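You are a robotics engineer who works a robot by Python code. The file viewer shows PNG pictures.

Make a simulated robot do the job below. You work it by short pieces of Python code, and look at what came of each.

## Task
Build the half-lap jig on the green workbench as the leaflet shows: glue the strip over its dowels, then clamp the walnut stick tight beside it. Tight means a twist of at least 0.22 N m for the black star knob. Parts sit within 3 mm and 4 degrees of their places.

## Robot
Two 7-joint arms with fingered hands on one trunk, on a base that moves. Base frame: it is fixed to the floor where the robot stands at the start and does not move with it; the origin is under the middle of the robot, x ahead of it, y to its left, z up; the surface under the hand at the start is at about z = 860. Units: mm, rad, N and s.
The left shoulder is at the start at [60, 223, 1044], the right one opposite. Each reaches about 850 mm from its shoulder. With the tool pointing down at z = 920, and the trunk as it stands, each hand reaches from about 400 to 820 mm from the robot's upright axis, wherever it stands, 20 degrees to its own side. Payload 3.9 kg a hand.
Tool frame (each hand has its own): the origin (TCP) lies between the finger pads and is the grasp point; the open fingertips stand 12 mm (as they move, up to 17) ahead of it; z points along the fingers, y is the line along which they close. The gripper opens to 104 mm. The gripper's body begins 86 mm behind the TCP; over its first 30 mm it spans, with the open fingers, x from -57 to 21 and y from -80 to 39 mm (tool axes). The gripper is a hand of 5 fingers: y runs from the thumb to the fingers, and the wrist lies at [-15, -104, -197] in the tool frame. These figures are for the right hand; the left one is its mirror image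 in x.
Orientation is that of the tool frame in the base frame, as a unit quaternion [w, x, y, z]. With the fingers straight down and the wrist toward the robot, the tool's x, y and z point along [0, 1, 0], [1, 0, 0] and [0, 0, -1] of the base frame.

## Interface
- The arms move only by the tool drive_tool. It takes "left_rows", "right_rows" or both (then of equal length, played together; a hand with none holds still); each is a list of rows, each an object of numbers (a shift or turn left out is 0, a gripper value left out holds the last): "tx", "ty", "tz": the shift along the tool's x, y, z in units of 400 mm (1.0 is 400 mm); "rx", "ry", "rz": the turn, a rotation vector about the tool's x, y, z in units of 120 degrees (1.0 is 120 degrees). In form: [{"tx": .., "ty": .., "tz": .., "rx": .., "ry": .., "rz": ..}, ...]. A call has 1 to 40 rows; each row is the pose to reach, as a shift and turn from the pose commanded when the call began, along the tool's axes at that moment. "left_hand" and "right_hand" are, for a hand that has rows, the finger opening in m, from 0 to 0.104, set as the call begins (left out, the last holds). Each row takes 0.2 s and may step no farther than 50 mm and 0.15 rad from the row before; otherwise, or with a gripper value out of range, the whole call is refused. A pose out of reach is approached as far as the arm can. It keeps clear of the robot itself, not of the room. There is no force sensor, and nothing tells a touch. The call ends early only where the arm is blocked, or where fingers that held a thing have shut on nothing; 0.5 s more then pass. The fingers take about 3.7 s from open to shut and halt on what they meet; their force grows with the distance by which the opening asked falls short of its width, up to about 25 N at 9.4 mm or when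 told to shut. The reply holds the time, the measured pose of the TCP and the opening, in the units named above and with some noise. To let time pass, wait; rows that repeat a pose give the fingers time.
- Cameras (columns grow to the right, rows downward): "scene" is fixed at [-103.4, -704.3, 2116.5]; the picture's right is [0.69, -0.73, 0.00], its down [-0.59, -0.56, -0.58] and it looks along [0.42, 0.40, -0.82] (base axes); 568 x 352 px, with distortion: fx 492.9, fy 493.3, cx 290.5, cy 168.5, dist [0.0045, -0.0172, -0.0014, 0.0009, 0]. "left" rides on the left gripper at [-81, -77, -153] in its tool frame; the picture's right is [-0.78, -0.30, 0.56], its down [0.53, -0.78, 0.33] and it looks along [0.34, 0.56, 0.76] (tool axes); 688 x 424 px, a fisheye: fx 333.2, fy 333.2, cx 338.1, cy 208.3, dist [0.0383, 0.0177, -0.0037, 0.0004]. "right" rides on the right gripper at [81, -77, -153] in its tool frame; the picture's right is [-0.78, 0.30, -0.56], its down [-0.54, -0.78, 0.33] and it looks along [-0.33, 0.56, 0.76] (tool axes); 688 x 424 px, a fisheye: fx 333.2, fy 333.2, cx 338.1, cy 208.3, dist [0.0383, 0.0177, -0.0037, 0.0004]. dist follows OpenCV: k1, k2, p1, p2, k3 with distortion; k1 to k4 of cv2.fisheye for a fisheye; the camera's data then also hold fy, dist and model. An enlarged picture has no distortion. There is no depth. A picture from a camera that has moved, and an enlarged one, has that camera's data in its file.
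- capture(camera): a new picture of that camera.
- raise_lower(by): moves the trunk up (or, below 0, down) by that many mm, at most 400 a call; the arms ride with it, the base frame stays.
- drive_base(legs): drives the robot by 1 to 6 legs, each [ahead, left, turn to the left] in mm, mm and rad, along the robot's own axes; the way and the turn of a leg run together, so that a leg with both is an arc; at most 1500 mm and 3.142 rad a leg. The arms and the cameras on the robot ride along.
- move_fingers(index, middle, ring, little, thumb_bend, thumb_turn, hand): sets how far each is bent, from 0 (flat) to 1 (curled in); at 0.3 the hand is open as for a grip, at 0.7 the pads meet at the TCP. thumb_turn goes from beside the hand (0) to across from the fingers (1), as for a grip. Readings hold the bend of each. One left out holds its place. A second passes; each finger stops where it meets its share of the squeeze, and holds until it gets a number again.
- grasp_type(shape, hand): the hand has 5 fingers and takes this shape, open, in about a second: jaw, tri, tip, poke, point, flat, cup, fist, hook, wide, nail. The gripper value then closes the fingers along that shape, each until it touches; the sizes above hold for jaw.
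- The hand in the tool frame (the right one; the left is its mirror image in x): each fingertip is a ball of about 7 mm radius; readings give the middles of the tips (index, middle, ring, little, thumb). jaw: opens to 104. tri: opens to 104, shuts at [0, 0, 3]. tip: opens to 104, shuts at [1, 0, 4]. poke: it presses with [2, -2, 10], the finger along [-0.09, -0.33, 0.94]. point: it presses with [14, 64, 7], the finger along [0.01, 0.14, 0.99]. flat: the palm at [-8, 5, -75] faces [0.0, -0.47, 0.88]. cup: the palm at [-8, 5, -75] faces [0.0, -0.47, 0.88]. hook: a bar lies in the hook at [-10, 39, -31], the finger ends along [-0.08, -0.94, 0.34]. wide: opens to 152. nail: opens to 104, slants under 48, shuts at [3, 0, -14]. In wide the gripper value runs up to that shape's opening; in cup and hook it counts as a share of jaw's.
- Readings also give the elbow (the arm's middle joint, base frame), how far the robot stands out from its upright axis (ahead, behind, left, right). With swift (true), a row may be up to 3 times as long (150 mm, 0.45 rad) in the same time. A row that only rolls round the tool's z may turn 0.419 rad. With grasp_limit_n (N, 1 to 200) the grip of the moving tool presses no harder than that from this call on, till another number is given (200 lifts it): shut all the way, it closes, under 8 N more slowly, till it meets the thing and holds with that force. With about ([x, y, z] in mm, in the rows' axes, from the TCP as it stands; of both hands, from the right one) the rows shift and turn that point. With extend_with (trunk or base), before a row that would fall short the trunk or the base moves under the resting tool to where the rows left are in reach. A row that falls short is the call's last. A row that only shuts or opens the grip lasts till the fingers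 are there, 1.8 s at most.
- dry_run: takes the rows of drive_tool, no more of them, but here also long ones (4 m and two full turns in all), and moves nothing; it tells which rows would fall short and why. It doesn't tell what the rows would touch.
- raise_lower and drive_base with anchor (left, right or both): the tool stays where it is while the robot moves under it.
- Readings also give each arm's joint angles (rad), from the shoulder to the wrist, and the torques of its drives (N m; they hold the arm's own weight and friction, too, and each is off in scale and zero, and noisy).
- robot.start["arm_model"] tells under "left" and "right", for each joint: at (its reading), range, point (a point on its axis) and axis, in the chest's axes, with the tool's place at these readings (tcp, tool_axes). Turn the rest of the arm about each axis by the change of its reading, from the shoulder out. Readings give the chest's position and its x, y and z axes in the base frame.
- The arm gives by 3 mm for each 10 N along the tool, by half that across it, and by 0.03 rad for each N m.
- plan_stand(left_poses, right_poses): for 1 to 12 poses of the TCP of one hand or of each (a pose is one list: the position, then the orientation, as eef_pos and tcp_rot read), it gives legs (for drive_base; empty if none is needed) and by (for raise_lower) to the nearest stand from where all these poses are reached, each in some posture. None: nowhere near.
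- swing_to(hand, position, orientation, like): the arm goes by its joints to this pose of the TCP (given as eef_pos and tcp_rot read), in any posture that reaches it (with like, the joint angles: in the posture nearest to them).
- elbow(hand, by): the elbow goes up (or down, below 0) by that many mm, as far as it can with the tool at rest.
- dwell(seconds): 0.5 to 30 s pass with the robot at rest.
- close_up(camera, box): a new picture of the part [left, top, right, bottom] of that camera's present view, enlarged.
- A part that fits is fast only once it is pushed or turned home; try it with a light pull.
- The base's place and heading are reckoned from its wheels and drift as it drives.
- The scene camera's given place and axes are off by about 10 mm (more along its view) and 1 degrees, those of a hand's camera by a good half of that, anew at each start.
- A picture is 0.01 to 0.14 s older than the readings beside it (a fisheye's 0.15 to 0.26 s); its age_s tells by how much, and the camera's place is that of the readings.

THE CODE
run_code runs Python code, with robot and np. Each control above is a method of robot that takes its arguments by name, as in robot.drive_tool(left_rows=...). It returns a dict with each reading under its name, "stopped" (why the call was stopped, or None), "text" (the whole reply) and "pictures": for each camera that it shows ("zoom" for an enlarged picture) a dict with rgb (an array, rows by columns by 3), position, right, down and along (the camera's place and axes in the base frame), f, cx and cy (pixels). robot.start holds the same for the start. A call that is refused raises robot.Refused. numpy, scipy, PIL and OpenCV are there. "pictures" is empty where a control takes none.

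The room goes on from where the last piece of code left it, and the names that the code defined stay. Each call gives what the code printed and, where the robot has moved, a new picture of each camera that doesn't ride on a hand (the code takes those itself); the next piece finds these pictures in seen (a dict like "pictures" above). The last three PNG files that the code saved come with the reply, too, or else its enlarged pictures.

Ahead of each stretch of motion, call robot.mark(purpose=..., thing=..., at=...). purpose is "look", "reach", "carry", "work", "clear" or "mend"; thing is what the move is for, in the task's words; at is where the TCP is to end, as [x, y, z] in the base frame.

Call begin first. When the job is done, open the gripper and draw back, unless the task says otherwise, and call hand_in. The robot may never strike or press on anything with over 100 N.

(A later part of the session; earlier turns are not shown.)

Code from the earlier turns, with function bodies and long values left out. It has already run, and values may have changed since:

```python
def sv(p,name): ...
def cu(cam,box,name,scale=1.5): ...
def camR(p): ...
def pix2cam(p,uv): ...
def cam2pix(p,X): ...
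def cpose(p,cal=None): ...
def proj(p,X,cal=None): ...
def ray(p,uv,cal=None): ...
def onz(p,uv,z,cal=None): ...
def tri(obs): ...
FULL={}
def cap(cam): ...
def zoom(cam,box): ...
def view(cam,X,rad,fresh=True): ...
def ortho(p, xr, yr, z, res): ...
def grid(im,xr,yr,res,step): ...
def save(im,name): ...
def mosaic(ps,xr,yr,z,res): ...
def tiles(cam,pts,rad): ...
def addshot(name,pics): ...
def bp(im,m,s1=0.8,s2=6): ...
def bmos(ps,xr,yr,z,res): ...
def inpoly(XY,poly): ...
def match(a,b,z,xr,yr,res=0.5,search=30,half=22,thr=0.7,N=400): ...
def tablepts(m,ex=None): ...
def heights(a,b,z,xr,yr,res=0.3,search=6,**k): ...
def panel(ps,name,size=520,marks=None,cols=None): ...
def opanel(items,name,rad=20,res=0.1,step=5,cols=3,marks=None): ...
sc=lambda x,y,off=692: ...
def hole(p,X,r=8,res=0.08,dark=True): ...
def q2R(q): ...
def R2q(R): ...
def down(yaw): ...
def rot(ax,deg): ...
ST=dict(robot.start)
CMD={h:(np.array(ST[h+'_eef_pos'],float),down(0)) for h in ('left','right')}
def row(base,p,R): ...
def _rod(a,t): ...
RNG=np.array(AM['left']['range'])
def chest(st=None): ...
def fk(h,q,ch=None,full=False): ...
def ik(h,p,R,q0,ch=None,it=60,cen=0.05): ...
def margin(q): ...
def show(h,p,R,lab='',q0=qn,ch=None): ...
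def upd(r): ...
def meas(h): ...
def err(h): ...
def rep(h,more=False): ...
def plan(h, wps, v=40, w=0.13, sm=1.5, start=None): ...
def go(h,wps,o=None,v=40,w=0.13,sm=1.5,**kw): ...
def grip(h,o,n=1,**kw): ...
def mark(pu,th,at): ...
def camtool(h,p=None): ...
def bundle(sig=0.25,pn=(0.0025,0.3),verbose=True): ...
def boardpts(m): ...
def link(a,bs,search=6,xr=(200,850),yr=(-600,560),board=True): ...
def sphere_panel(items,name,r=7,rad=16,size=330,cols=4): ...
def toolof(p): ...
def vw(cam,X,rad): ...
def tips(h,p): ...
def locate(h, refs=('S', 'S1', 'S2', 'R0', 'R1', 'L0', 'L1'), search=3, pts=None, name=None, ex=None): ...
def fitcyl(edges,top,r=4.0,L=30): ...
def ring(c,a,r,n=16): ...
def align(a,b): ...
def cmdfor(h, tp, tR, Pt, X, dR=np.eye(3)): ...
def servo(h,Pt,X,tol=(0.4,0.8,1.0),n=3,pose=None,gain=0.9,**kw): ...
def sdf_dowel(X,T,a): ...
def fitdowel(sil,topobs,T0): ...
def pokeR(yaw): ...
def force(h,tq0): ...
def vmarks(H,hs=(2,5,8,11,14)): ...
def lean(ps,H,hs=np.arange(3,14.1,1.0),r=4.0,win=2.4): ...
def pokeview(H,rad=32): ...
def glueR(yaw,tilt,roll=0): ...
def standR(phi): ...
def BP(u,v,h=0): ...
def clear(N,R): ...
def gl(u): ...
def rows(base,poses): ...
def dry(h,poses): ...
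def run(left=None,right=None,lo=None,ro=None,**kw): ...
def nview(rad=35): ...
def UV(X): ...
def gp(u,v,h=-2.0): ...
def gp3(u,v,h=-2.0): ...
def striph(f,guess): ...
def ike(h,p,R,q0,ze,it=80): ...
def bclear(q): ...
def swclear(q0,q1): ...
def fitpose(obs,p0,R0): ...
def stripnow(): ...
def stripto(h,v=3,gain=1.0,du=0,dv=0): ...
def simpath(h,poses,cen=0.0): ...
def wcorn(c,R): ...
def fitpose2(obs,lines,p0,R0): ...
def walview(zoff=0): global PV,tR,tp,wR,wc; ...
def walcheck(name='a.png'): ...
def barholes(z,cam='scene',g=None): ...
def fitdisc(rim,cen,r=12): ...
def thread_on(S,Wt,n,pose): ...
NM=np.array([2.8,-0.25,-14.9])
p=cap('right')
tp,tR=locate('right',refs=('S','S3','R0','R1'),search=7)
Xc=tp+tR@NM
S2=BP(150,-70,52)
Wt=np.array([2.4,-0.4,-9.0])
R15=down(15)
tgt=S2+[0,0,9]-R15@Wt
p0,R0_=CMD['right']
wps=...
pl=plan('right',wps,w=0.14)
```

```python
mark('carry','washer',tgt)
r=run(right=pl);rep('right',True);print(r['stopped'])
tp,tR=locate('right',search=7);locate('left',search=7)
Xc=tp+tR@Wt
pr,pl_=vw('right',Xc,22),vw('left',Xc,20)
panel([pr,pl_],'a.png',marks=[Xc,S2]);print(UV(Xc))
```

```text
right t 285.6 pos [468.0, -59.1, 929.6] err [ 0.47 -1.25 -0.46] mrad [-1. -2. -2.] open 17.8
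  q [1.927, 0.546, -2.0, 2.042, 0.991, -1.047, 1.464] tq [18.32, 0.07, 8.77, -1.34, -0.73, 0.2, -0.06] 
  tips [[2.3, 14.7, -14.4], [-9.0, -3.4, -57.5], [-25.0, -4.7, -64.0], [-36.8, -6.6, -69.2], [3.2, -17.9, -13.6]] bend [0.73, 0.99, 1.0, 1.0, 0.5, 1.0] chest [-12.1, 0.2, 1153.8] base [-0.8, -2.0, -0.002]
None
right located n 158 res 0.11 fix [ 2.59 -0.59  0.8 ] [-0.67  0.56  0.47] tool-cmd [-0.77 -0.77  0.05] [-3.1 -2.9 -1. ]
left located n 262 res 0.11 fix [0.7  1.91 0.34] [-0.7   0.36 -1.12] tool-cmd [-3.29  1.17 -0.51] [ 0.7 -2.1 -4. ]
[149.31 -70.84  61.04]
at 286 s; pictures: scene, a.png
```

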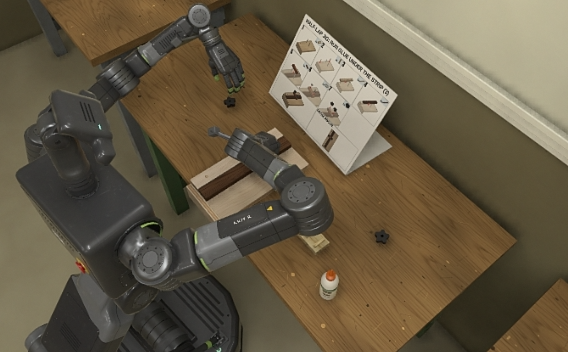

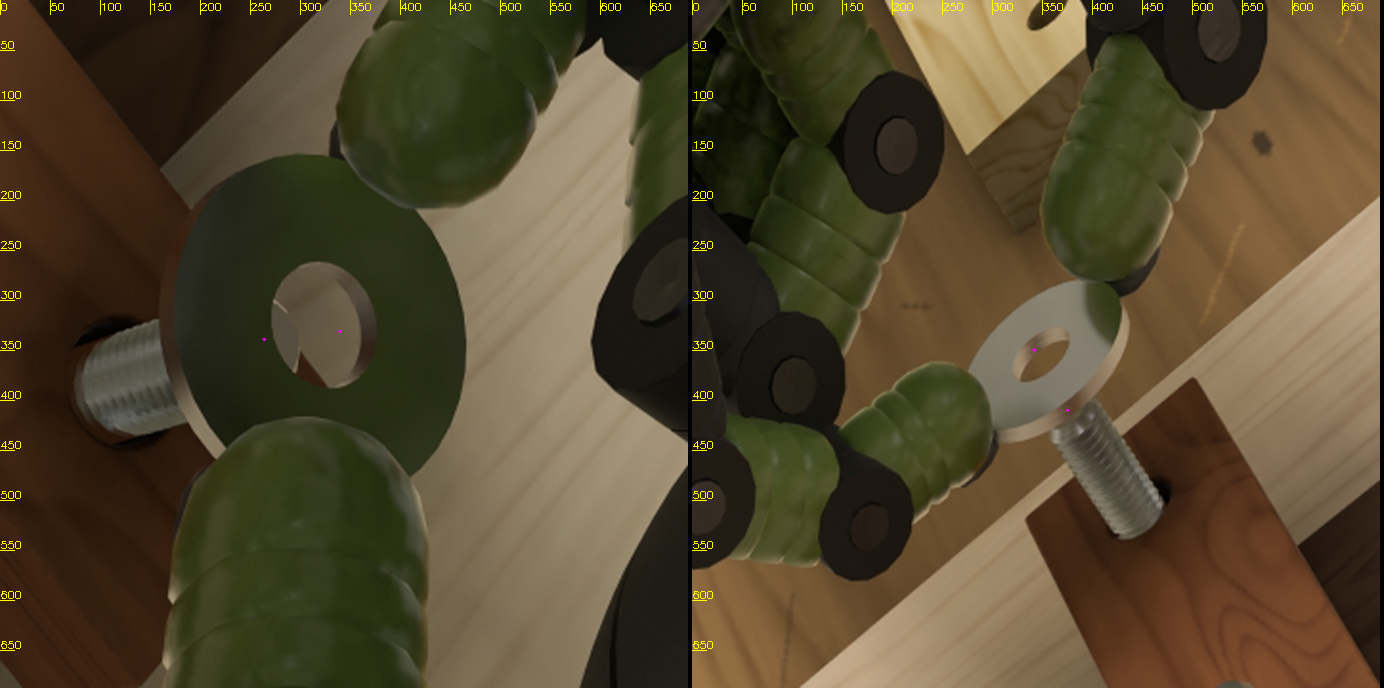

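```python
rimR=[(300,154),(240,172),(200,222),(178,280),(177,340),(200,405),(230,443),(445,250),(463,310),(464,380),(445,445)]
rimL=[(x-692,y) for x,y in [(1075,280),(1035,293),(1000,320),(975,357),(1005,429),(1050,417),(1090,382),(1115,340),(1121,305),(1105,283)]]
C,n=fitdisc([(pr,np.array(rimR,float)),(pl_,np.array(rimL,float))],[(pr,(324,325)),(pl_,(1041-692,354.5))])
Wtop=tR.T@(C-tp);print(Wtop)
panel([pr,pl_],'a.png',marks=list(ring(C,n,12,24))+list(ring(C,n,4.3,16))+list(ring(S2,[0,0,1],4,12))+list(ring(BP(150,-70,34),[0,0,1],4,12)))
```

```text
centre [149.05 -69.93  60.47] [0.06, 0.06] normal [-2.13  3.05] res 0.4756265220776381
[ 3.35 -0.3  -8.44]
at 286 s; pictures: a.png
```

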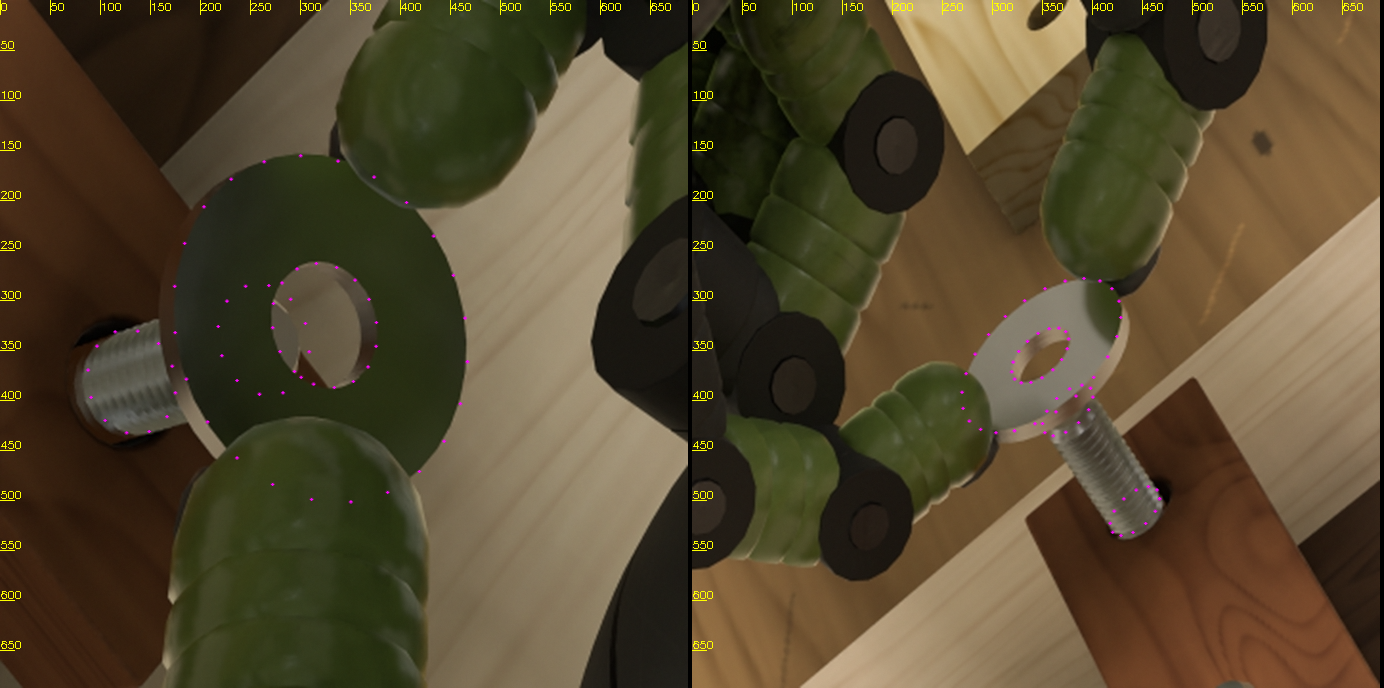

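```python
S2=BP(150,-69.6,52)
Wt=tR.T@(C-2*n-tp)
mark('carry','washer',S2-R15@Wt)
tp,tR=thread_on(S2,Wt,n,(tp,tR));print(UV(tp+tR@Wt))
```

```text
right t 286.6 pos [468.4, -56.9, 925.1] err [ 0.2  0.3 -0.3] mrad [-3.  2. -2.] open 17.2
right located n 172 res 0.10 fix [ 0.35 -1.88  0.86] [-0.95 -0.35  0.47] tool-cmd [-0.08 -0.43 -0.12] [-3.6 -2.2 -0.4]
right located n 177 res 0.10 fix [ 1.5   1.33 -1.58] [-0.31 -1.15 -0.37] tool-cmd [ 0.53 -0.49 -1.1 ] [-4.3 -0.7 -2.2]
right located n 168 res 0.10 fix [1.46 0.12 0.34] [ 0.23  0.08 -0.13] tool-cmd [ 0.64 -0.05 -0.72] [-3.8 -1.4 -1.2]
servo err [-0.38 -0.36  0.19]
left located n 251 res 0.11 fix [0.12 1.48 0.27] [-0.81  0.38 -1.14] tool-cmd [-3.31  1.19 -0.43] [ 0.1 -2.5 -4. ]
[150.2  -69.12  53.41]
at 288 s; pictures: scene, a.png
```

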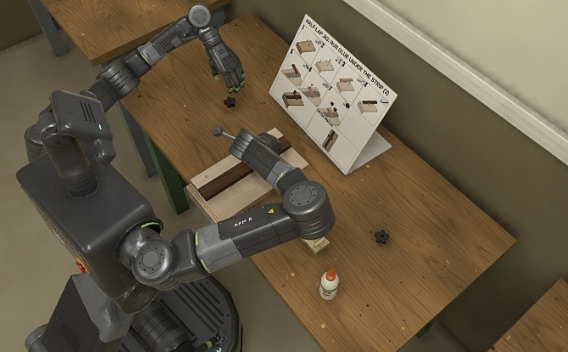

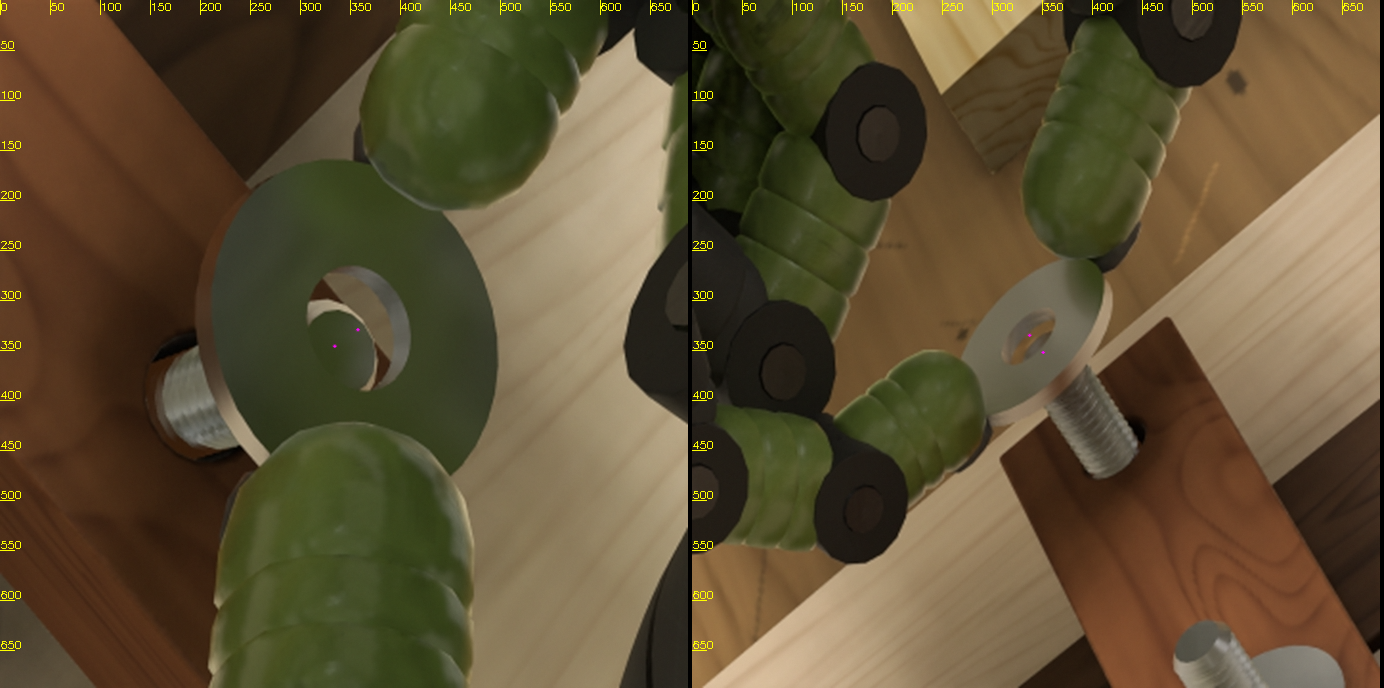

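```python
p0,R0_=CMD['right']
mark('carry','washer',p0-[0,0,16])
run(right=[(p0-[0,0,z],R0_) for z in (2,4,6,9,12,15,16)]);rep('right')
tp,tR=locate('right',search=7);locate('left',search=7)
Xc=tp+tR@Wt;print(UV(Xc))
panel([vw('right',Xc,26),vw('left',Xc,24)],'a.png',marks=[Xc,S2])
```

```text
right t 289.5 pos [466.3, -56.7, 910.5] err [-0.74  0.79  0.92] mrad [-3. -0. -4.] open 17.2
right located n 146 res 0.09 fix [ 0.02 -1.22  0.31] [ 0.13 -0.42 -0.06] tool-cmd [-0.43 -0.19  1.78] [-3.6 -1.7 -1.2]
left located n 250 res 0.12 fix [0.26 1.39 0.32] [-0.85  0.4  -1.07] tool-cmd [-3.29  0.93 -0.48] [ 0.4 -2.5 -4.2]
[149.15 -69.41  39.91]
at 290 s; pictures: scene, a.png
```

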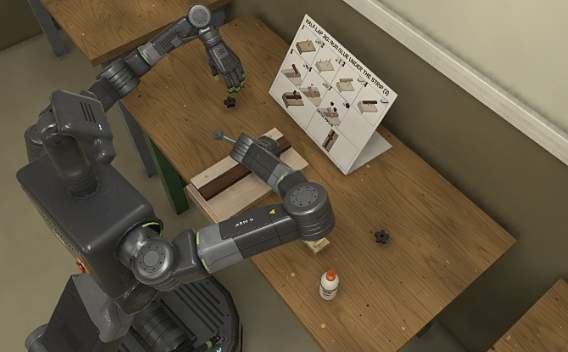

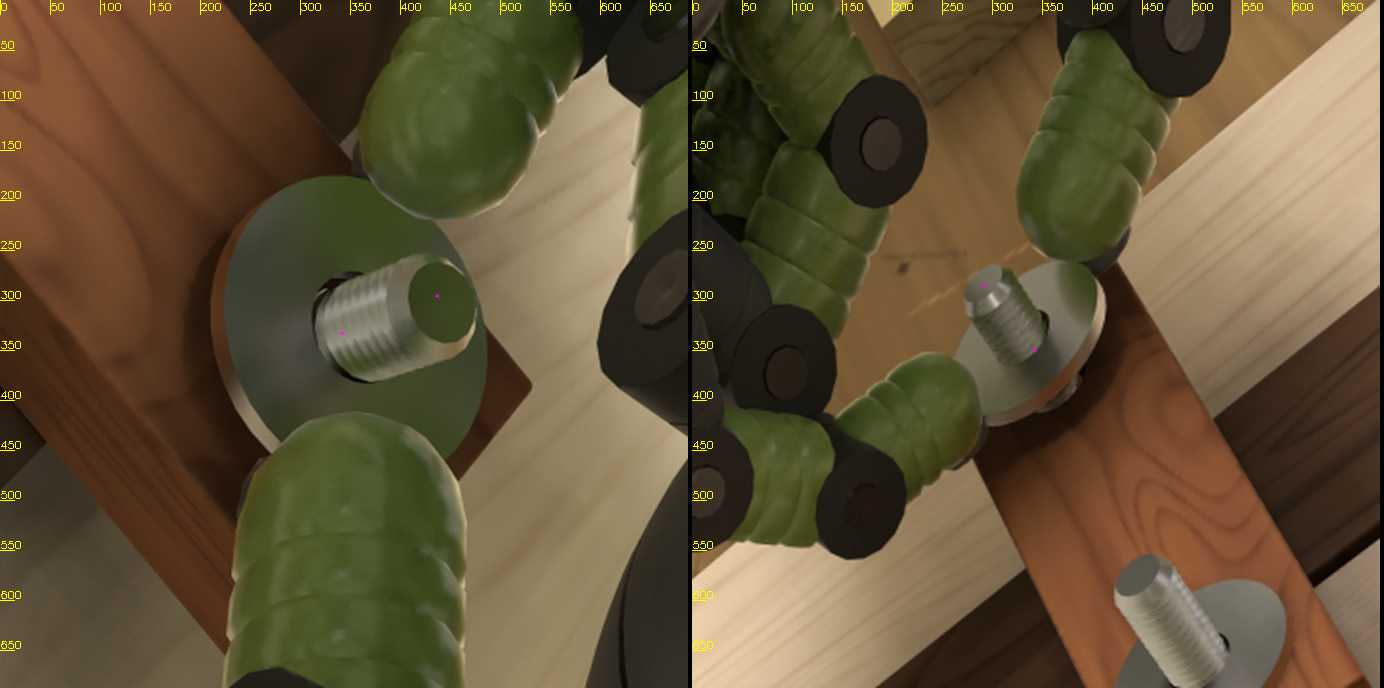

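```python
p0,R0_=CMD['right']
mark('clear','washer',p0+[0,0,75])
run(right=[(p0-[0,0,3],R0_)]*4,ro=36,grasp_limit_n=200);rep('right')
go('right',[(p0+[0,0,25],R0_,14),(p0+[4,-25,80],R0_,30)])
locate('left',search=7)
kR=np.array([540,-461,882.]);kL=np.array([586,214,882.])
pk=vw('scene',kR,60);pk2=vw('scene',kL,60)
panel([vw('left',BP(150,-35,36),60),pk],'a.png',marks=[kR])
```

```text
right t 290.8 pos [466.3, -56.3, 907.4] err [-0.74  1.19  0.82] mrad [-4.  1. -2.] open 34.7
right t 292.4 pos [470.5, -81.2, 989.3] err [-0.54  1.29 -0.28] mrad [-2. -0. -2.] open 34.9
left located n 254 res 0.11 fix [0.13 1.67 0.3 ] [-0.88  0.37 -1.07] tool-cmd [-3.48  0.92 -0.38] [ 0.3 -2.3 -4. ]
at 292 s; pictures: scene, a.png
```

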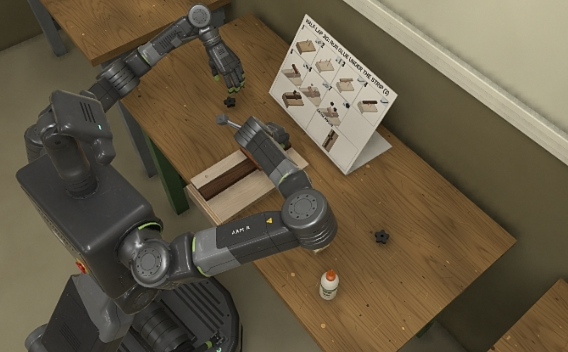

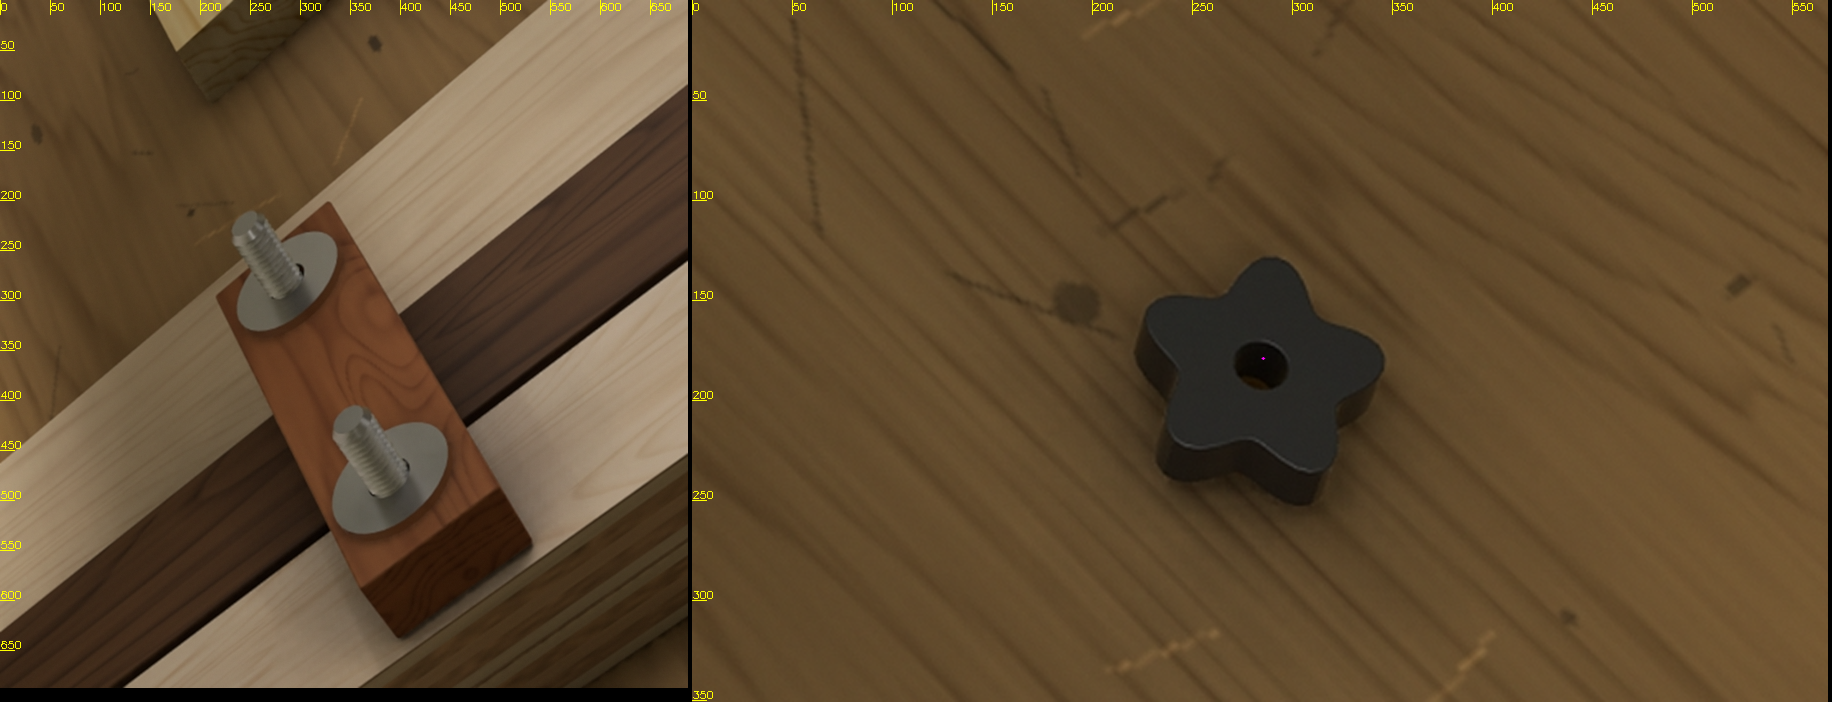

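```python
def star(C,phi,n=60,r0=17,a=3.5,ax=np.eye(3)):
    t=np.radians(phi)+np.arange(n)*2*np.pi/n;r=r0+a*np.cos(5*(t-np.radians(phi)))
    return np.array(C)+np.c_[r*np.cos(t),r*np.sin(t),0*t]@ax.T
def fitstar(p,uvs,z):
    X=onz(p,np.array(uvs,float),z);C=X.mean(0);d=X-C;a=np.arctan2(d[:,1],d[:,0]);phi=np.degrees(np.angle(np.exp(5j*a).mean())/5)
    print(C,phi,np.linalg.norm(d,axis=1));return C,phi
kR,phR=fitstar(pk,[sc(x,y,off=692) for x,y in [(1271,257),(1385,360),(1325,470),(1175,440),(1147,305)]],882)
pk=vw('scene',kR,30);pk2=vw('scene',kL,30);pk3=vw('left',kL,35)
opanel([(pk,kR),(pk2,kL),(pk3,kL)],'a.png',rad=30,res=0.12,step=10,marks=star(kR,phR,30))
```

```text
[ 538.56 -461.61  882.  ] 30.704406876234312 [20.68 20.88 20.93 20.73 21.06]
at 292 s; pictures: a.png
```

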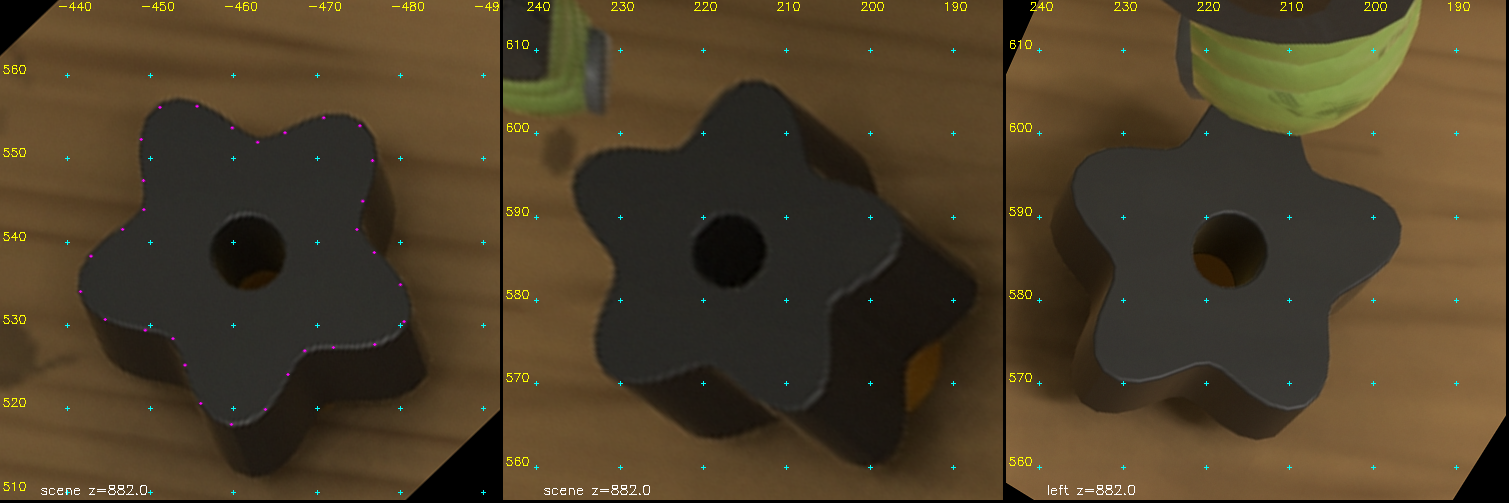

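```python
kL=np.array([586,216.9,882.]);phL=-9.0
Rk=down(phR)
wps=[(np.array([500,-260,1010.]),down(22),42),(kR+[0,20,75],Rk,35),(kR+[0,0,30],Rk,18)]
pl=plan('right',wps);print(len(pl),simpath('right',pl));dry('right',wps)
print(RNG.T)
q=np.array(ST['right_joint angles'])
for ys in ([15,45,75,105,135,165,195,225],[-15,-45,-60,-75,-90]):
    qq=q.copy()
    for y in ys:
        print(y,end=' ');qq,e=ik('right',BP(150,-70,66),down(y),qq,it=60,cen=0.05);print(qq,np.round(e,2),'m %.2f'%margin(qq),fk('right',qq,full=True)[2][3].round())
```

```text
elbow z 1167.0 end [ 159. -521. 1167.] m 0.60 {'hand': 124, 'wrist': 129, 'fore': 95, 'upper': 180, 'cam': 102, 'elbow': 162}
15 95.44915832376685
[[-1.15 -0.4  -2.57  0.03 -2.86 -2.01 -3.  ]
 [ 2.97  2.57  2.57  2.51  2.86  2.01  3.  ]]
15 [ 1.57  0.61 -1.54  2.04  0.93 -1.35  1.23] 0.0 m 0.48 [ 305. -393. 1136.]
45 [ 1.41  0.69 -1.34  1.96  1.16 -1.14  0.49] 0.0 m 0.56 [ 285. -416. 1099.]
75 [ 1.34  0.66 -1.21  1.76  1.55 -1.16 -0.28] 0.0 m 0.75 [ 288. -406. 1080.]
105 [ 1.37  0.54 -1.2   1.51  1.84 -1.38 -0.92] 0.0 m 0.62 [ 309. -374. 1083.]
135 [ 1.48  0.39 -1.35  1.25  2.04 -1.63 -1.47] 0.0 m 0.38 [ 334. -328. 1111.]
165 [ 1.6   0.23 -1.55  1.04  2.13 -1.85 -1.98] 0.0 m 0.15 [ 350. -275. 1143.]
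195 [ 1.69  0.09 -1.74  0.97  2.1  -2.   -2.47] 0.0 m 0.01 [ 354. -231. 1168.]
225 [ 1.77  0.03 -1.87  1.07  1.99 -2.01 -2.91] 3.27 m 0.00 [ 352. -211. 1193.]
-15 [ 1.78  0.43 -1.77  1.98  1.02 -1.56  1.85] 0.0 m 0.45 [ 329. -340. 1194.]
-45 [ 1.93  0.22 -1.94  1.8   1.32 -1.66  2.33] 0.0 m 0.34 [ 338. -276. 1239.]
-60 [ 1.97  0.14 -2.    1.68  1.5  -1.69  2.51] 0.0 m 0.31 [ 337. -247. 1252.]
-75 [ 1.99  0.06 -2.06  1.55  1.67 -1.72  2.67] 0.0 m 0.29 [ 336. -224. 1258.]
-90 [ 2.    0.   -2.11  1.42  1.84 -1.75  2.81] 0.0 m 0.20 [ 336. -205. 1259.]
at 292 s; pictures: scene
```

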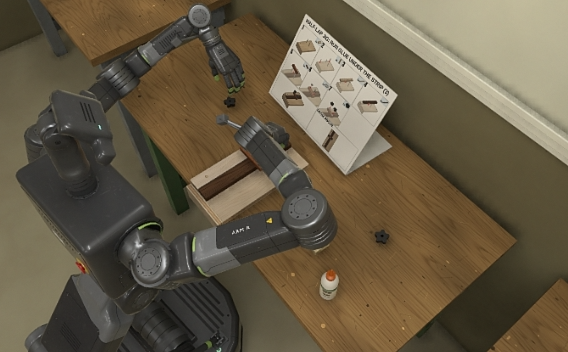

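```python
mark('reach','black star knob',kR-[0,0,3.5])
upd(robot.grasp_type(shape='tri',hand='right'))
wps[-1]=(kR+[0,0,22],Rk,16)
go('right',wps,o=54);rep('right',True)
tp,tR=locate('right',refs=('S','S3','R0','R1'),search=7)
pk=vw('right',kR,45)
print(tR.T@(kR-tp))
panel([pk,FULL['right']],'a.png',marks=list(star(kR,phR,30))+list(star(kR-[0,0,14],phR,30)))
```

```text
right t 297.1 pos [538.6, -461.9, 903.6] err [ 0.04 -0.29 -0.4 ] mrad [5. 1. 1.] open 53.1
right t 297.1 pos [538.6, -461.9, 903.6] err [ 0.04 -0.29 -0.4 ] mrad [5. 1. 1.] open 53.1
  q [1.761, 1.213, -1.929, 1.283, 2.086, -0.815, -0.681] tq [15.41, -2.0, 9.53, -1.22, 0.39, 0.89, -0.07] 
  tips [[8.2, 34.3, 4.3], [-8.4, 34.1, 4.8], [-25.7, -7.5, -54.7], [-36.8, -7.9, -61.0], [0.1, -35.0, 3.2]] bend [0.49, 0.5, 0.95, 0.96, 0.5, 1.0] chest [-11.5, -1.6, 1154.0] base [-0.8, -2.0, -0.002]
right located n 159 res 0.10 fix [ 0.22 -0.24  0.59] [-0.15 -0.46  1.96] tool-cmd [-0.1  -0.57  0.15] [ 5.5 -0.6  3.2]
[ 0.34  0.3  22.15]
at 297 s; pictures: scene, a.png
```

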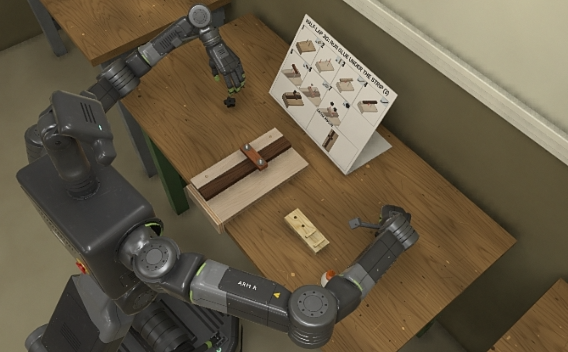

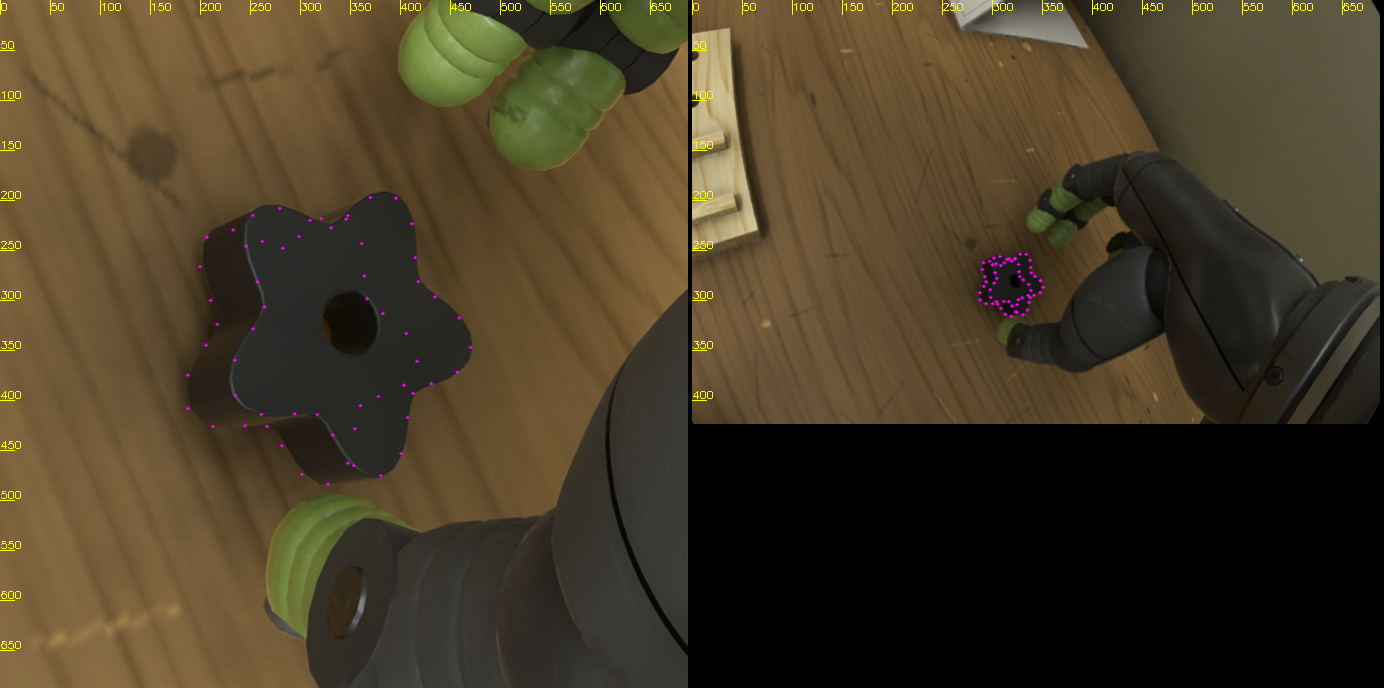

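```python
Kt=np.array([0,-1.0,-3.5])
p,Rn=cmdfor('right',tp,tR,Kt,kR,align(-tR[:,2],[0,0,1]))
mark('reach','black star knob',p)
go('right',[(p,Rn)],v=9)
tp,tR=locate('right',refs=('S','S3','R0','R1'),search=7);e=tR.T@(kR-tp);print(e)
if np.all(np.abs(e-Kt)<[1.6,2.5,2]):
    grip('right',0,1,grasp_limit_n=15);rep('right',True)
    tp,tR=locate('right',refs=('S','S3','R0','R1'),search=7);print(tR.T@(kR-tp))
pk=vw('right',kR,35)
panel([pk,vw('scene',kR,50)],'a.png',marks=list(star(kR,phR,30)))
```

```text
right t 298.8 pos [540.1, -461.6, 879.2] err [ 0.59 -1.07  0.85] mrad [ 0.  2. -1.] open 53.1
right located n 135 res 0.11 fix [ 0.28  0.22 -0.24] [-0.38  0.62  0.19] tool-cmd [-0.49 -0.88 -0.16] [-1.8  0.8  2.8]
[ 0.04 -0.52 -3.8 ]
right t 300.8 pos [540.1, -461.7, 879.1] err [ 0.59 -1.17  0.75] mrad [ 0.  2. -1.] open 26.9
right t 300.8 pos [540.1, -461.7, 879.1] err [ 0.59 -1.17  0.75] mrad [ 0.  2. -1.] open 26.9
  q [1.712, 1.192, -1.957, 1.269, 2.11, -0.75, -0.714] tq [16.52, -0.89, 9.21, -0.86, 0.3, 0.75, -0.04] 
  tips [[8.2, 18.2, 3.4], [-8.6, 21.0, 3.6], [-25.3, -7.2, -60.9], [-36.4, -8.7, -66.4], [0.9, -21.9, 2.9]] bend [0.61, 0.6, 0.99, 1.0, 0.58, 1.0] chest [-12.3, -1.5, 1155.8] base [-0.8, -2.0, -0.002]
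right located n 138 res 0.10 fix [ 0.34  0.26 -0.27] [-0.41  0.55  0.24] tool-cmd [-0.45 -0.96 -0.22] [-1.8  1.   2.8]
[ 0.13 -0.52 -3.86]
at 301 s; pictures: scene, a.png
```

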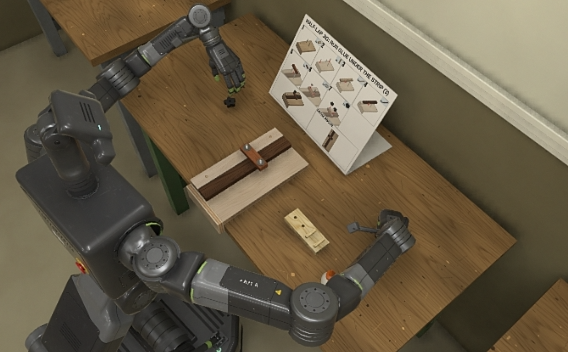

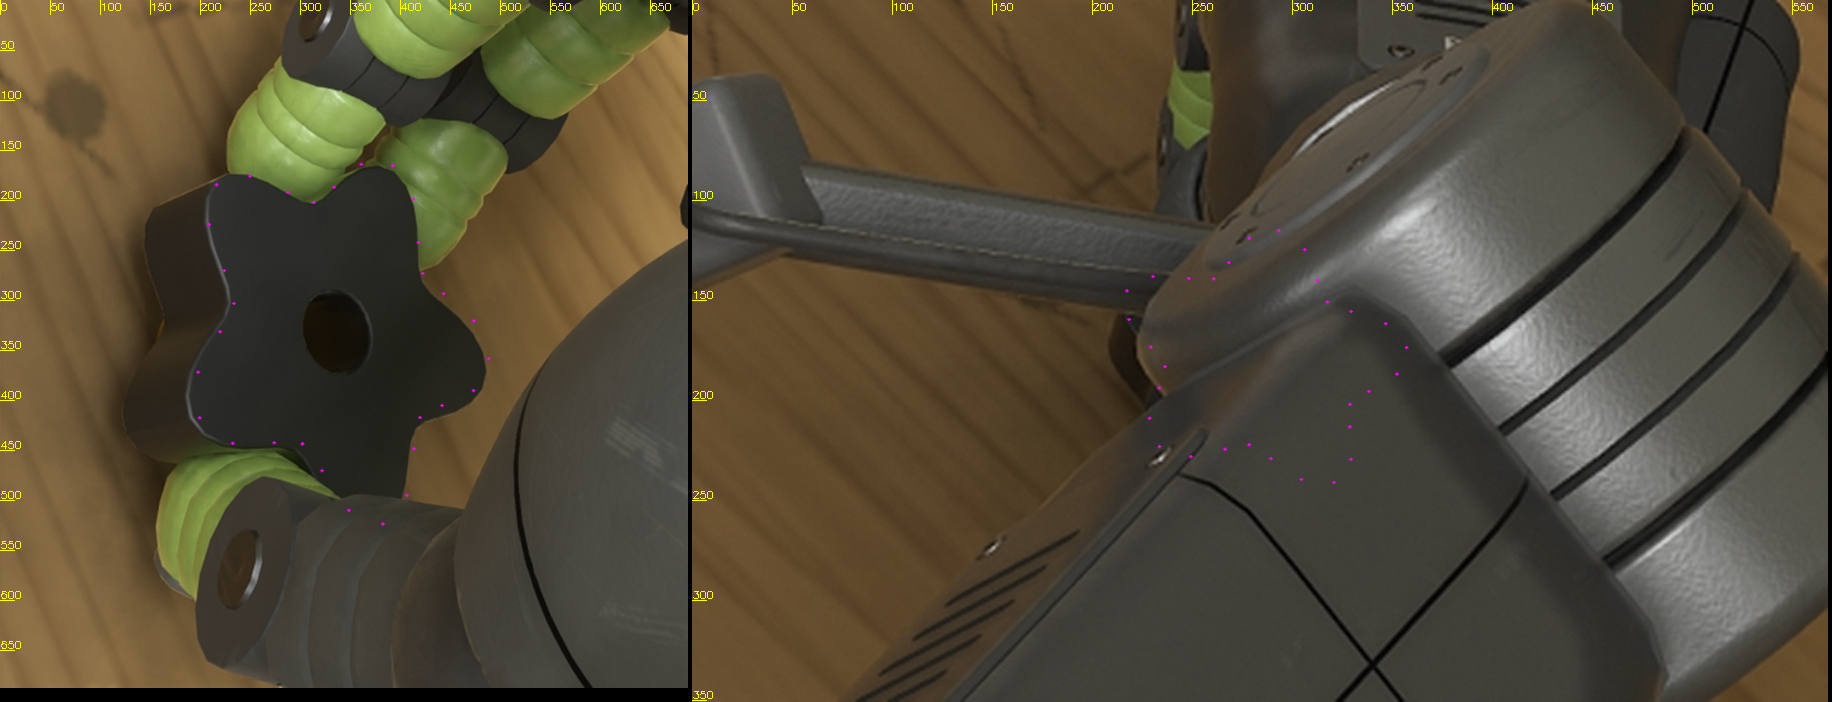

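```python
Kt=np.array([0.7,-0.6,-3.86]);Hb=Kt+[0,0,22]
R150=down(150)
tgt=S2+[0,0,12]-R150@Hb
p0,R0_=CMD['right']
wps=[(p0+[0,0,30],R0_,16),(p0+[-8,50,110],down(42),36),(np.array([485,-170,1005.]),down(115),40),(tgt+[0,-6,25],R150,26),(tgt,R150,10)]
pl=plan('right',wps,w=0.14);print(len(pl));c=simpath('right',pl);dry('right',wps)
if c>40:
    mark('carry','black star knob',tgt)
    r=run(right=pl);rep('right',True);print(r['stopped'],ST.get('right_elbow'))
    tp,tR=locate('right',refs=('S','S1','S2','S3','R0','R1','L0','L1'),search=7);locate('left',search=7)
    Xc=tp+tR@Hb
    pr,pl_=vw('right',Xc,35),vw('left',Xc,30)
    mk=list(star(tp+tR@Kt,150,30))+list(ring(S2,[0,0,1],4,12))+list(ring(S2-[0,0,16],[0,0,1],12,16))
    panel([pr,pl_],'a.png',marks=mk);print(UV(Xc))
```

```text
23
elbow z 1160.0 end [ 344. -301. 1179.] m 0.36 {'hand': 124, 'wrist': 117, 'fore': 78, 'upper': 145, 'cam': 92, 'elbow': 132}
right t 306.7 pos [466.0, -53.7, 958.9] err [-0.41  0.64 -1.3 ] mrad [3. 2. 0.] open 26.8
  q [1.705, 0.309, -1.705, 1.147, 2.316, -1.642, -1.791] tq [23.99, -0.46, 8.8, -0.94, 0.8, -0.31, 0.05] 
  tips [[8.2, 18.2, 3.4], [-8.6, 21.0, 3.6], [-24.9, -5.3, -64.5], [-36.4, -6.1, -70.7], [0.9, -21.9, 2.9]] bend [0.61, 0.6, 1.0, 1.0, 0.58, 1.0] chest [-11.0, 0.9, 1155.2] base [-0.8, -2.0, -0.002]
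None [345.6, -305.0, 1177.2]
right located n 142 res 0.07 fix [ 0.72 -1.1  -0.84] [ 0.89  0.9  -0.36] tool-cmd [0.36 0.68 0.24] [ 8.  -1.2  2.4]
left located n 267 res 0.11 fix [0.52 1.83 0.33] [-0.69  0.58 -1.29] tool-cmd [-3.21  1.57 -0.67] [ 0.3 -2.1 -4. ]
[150.27 -68.74  64.23]
at 307 s; pictures: scene, a.png
```

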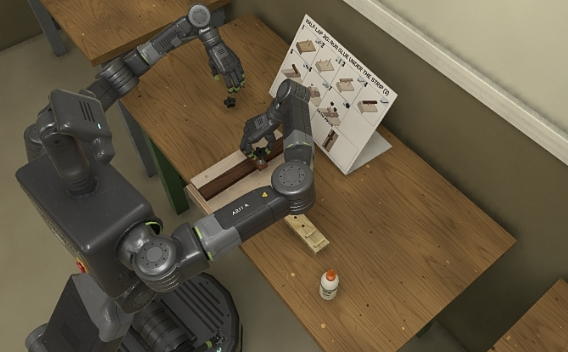

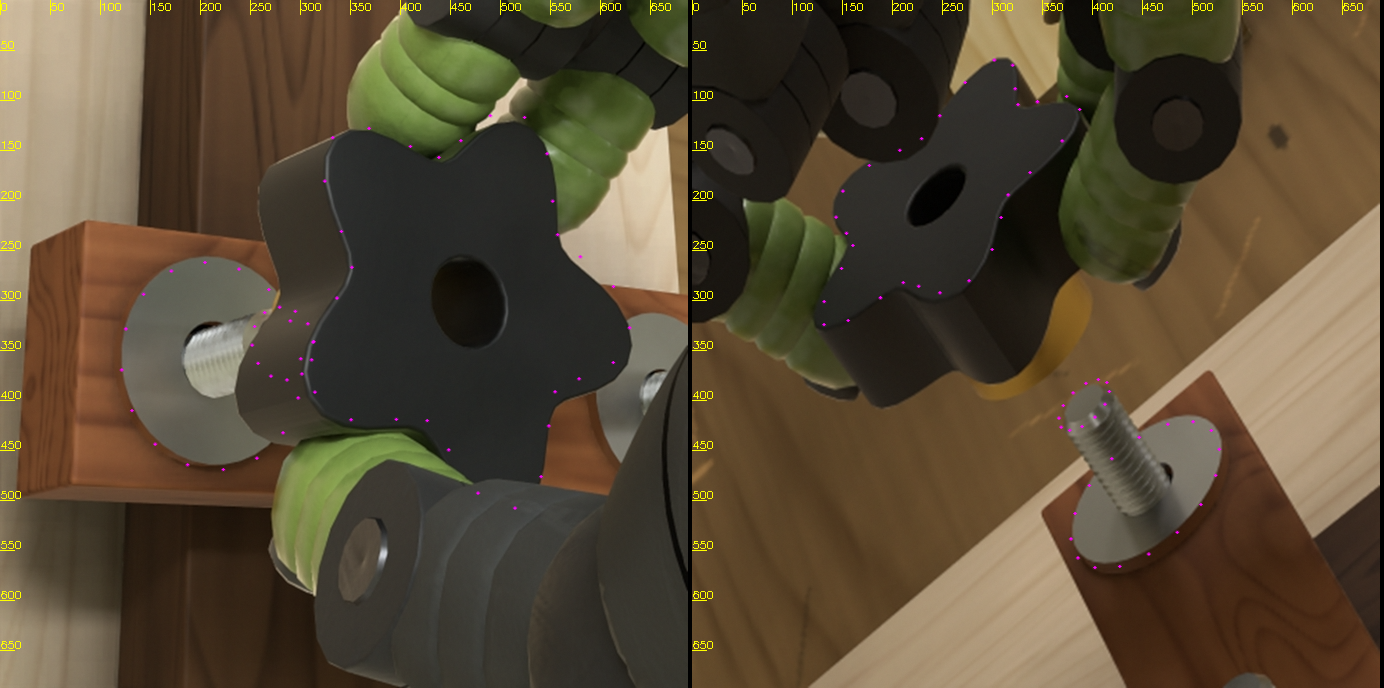

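```python
C,res=tri([(pr,(469.5,301)),(pl_,(936.5-692,195))]);Kt=tR.T@(C-tp);print(Kt,res)
Hb=Kt+[0,0,22];S2=BP(149.8,-69.5,52)
mark('carry','black star knob',S2-R150@Hb)
tp,tR=thread_on(S2,Hb,-tR[:,2],(tp,tR));print(UV(tp+tR@Hb))
def knobview(S,h='right',o='left',Kt_=None,rad=32):
    tp,tR=locate(h,search=7);locate(o,search=7);K=Kt if Kt_ is None else Kt_
    Xc=tp+tR@K;yaw=np.degrees(np.arctan2(tR[1,1],tR[0,1]))
    a,b=vw(h,Xc-[0,0,8],rad),vw(o,Xc-[0,0,16],rad)
    panel([a,b],'a.png',marks=list(star(Xc,yaw,30))+[Xc]+list(ring(S-[0,0,16],[0,0,1],12,16))+[S]);print('knob top by hand',UV(Xc),'yaw',yaw);return tp,tR,a,b
tp,tR,pr,pl_=knobview(S2)
```

```text
[ 0.34 -1.14 -3.92] [0.22, 0.22]
right t 308.0 pos [464.7, -54.1, 950.2] err [-0.52  0.83  0.29] mrad [ 1. -1.  0.] open 25.1
right located n 111 res 0.06 fix [ 0.25 -1.17  0.83] [1.01 1.01 0.49] tool-cmd [0.69 0.71 0.46] [0.9 0.1 1.9]
servo err [0.07 0.32 1.03]
left located n 255 res 0.11 fix [0.16 1.45 0.35] [-0.8   0.54 -1.08] tool-cmd [-3.34  1.51 -0.56] [-0.1 -2.4 -4.1]
[150.12 -69.55  54.23]
right located n 108 res 0.05 fix [ 0.28 -1.16  0.77] [1.01 1.01 0.49] tool-cmd [0.69 0.71 0.46] [0.9 0.1 1.8]
left located n 270 res 0.12 fix [0.12 1.58 0.35] [-0.79  0.54 -1.08] tool-cmd [-3.32  1.51 -0.56] [-0.2 -2.3 -4.1]
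knob top by hand [150.13 -69.4   76.23] yaw 150.1061985915435
at 308 s; pictures: scene, a.png
```

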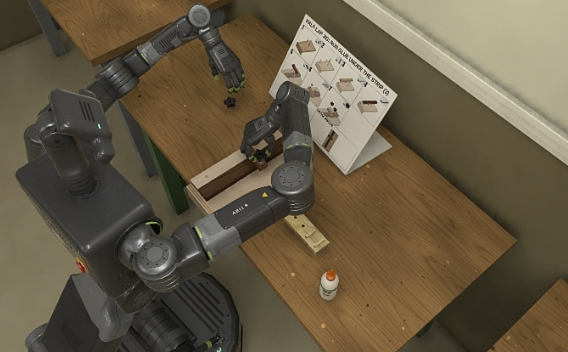

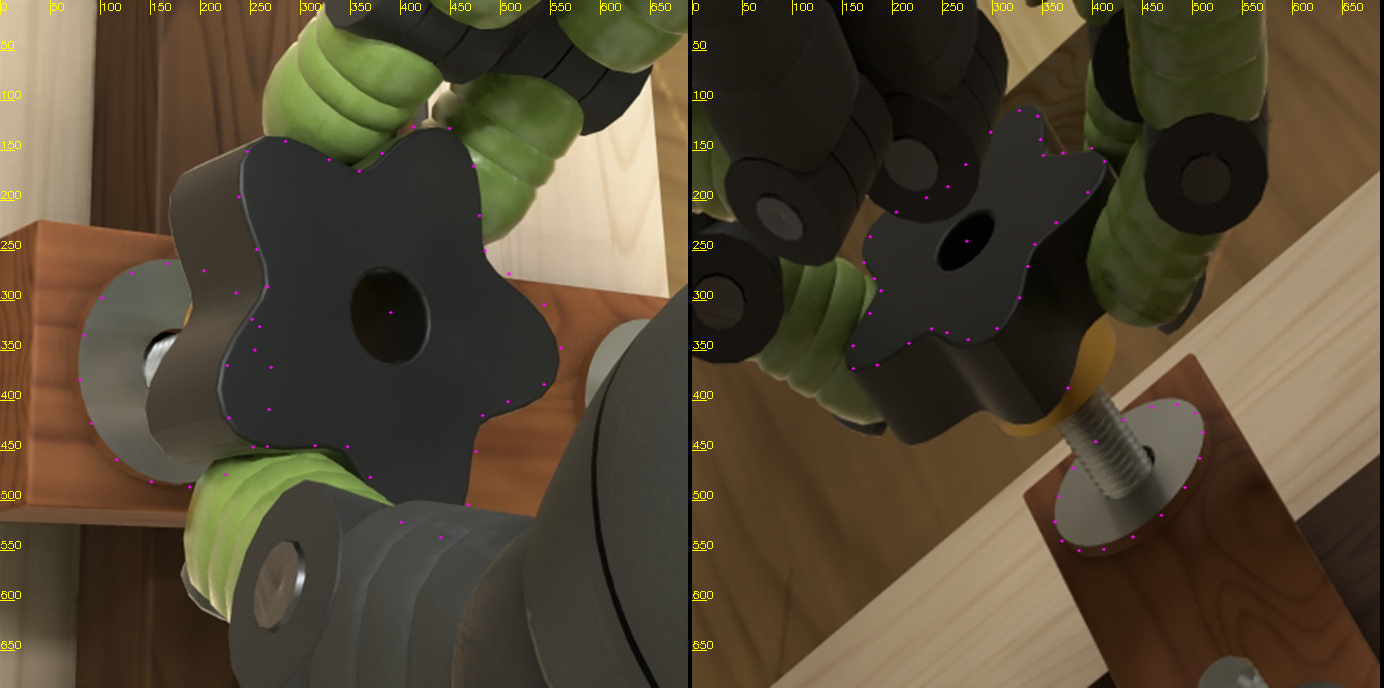

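```python
p0,R0_=CMD['right'];tq0=np.array(ST['right_joint torques'])
mark('carry','black star knob',p0-[0,0,6])
run(right=[(p0-[0,0,z],R0_) for z in (2,4,6)]);rep('right');print('F',force('right',tq0))
tp,tR,pr,pl_=knobview(S2)
```

```text
right t 309.0 pos [465.7, -55.8, 942.9] err [ 0.48 -0.87 -1.01] mrad [ 1. -1.  0.] open 24.5
F [ 0.96 -0.09 -0.52]
right located n 113 res 0.07 fix [-0.36 -0.73 -1.76] [1.6  0.82 0.98] tool-cmd [ 0.72  0.79 -0.34] [ 0.6 -0.2  1.9]
left located n 264 res 0.11 fix [0.27 1.41 0.19] [-0.71  0.39 -1.03] tool-cmd [-3.3   1.57 -0.39] [-0.  -2.6 -4.1]
knob top by hand [150.14 -69.31  69.43] yaw 150.11214510404392
at 309 s; pictures: scene, a.png
```

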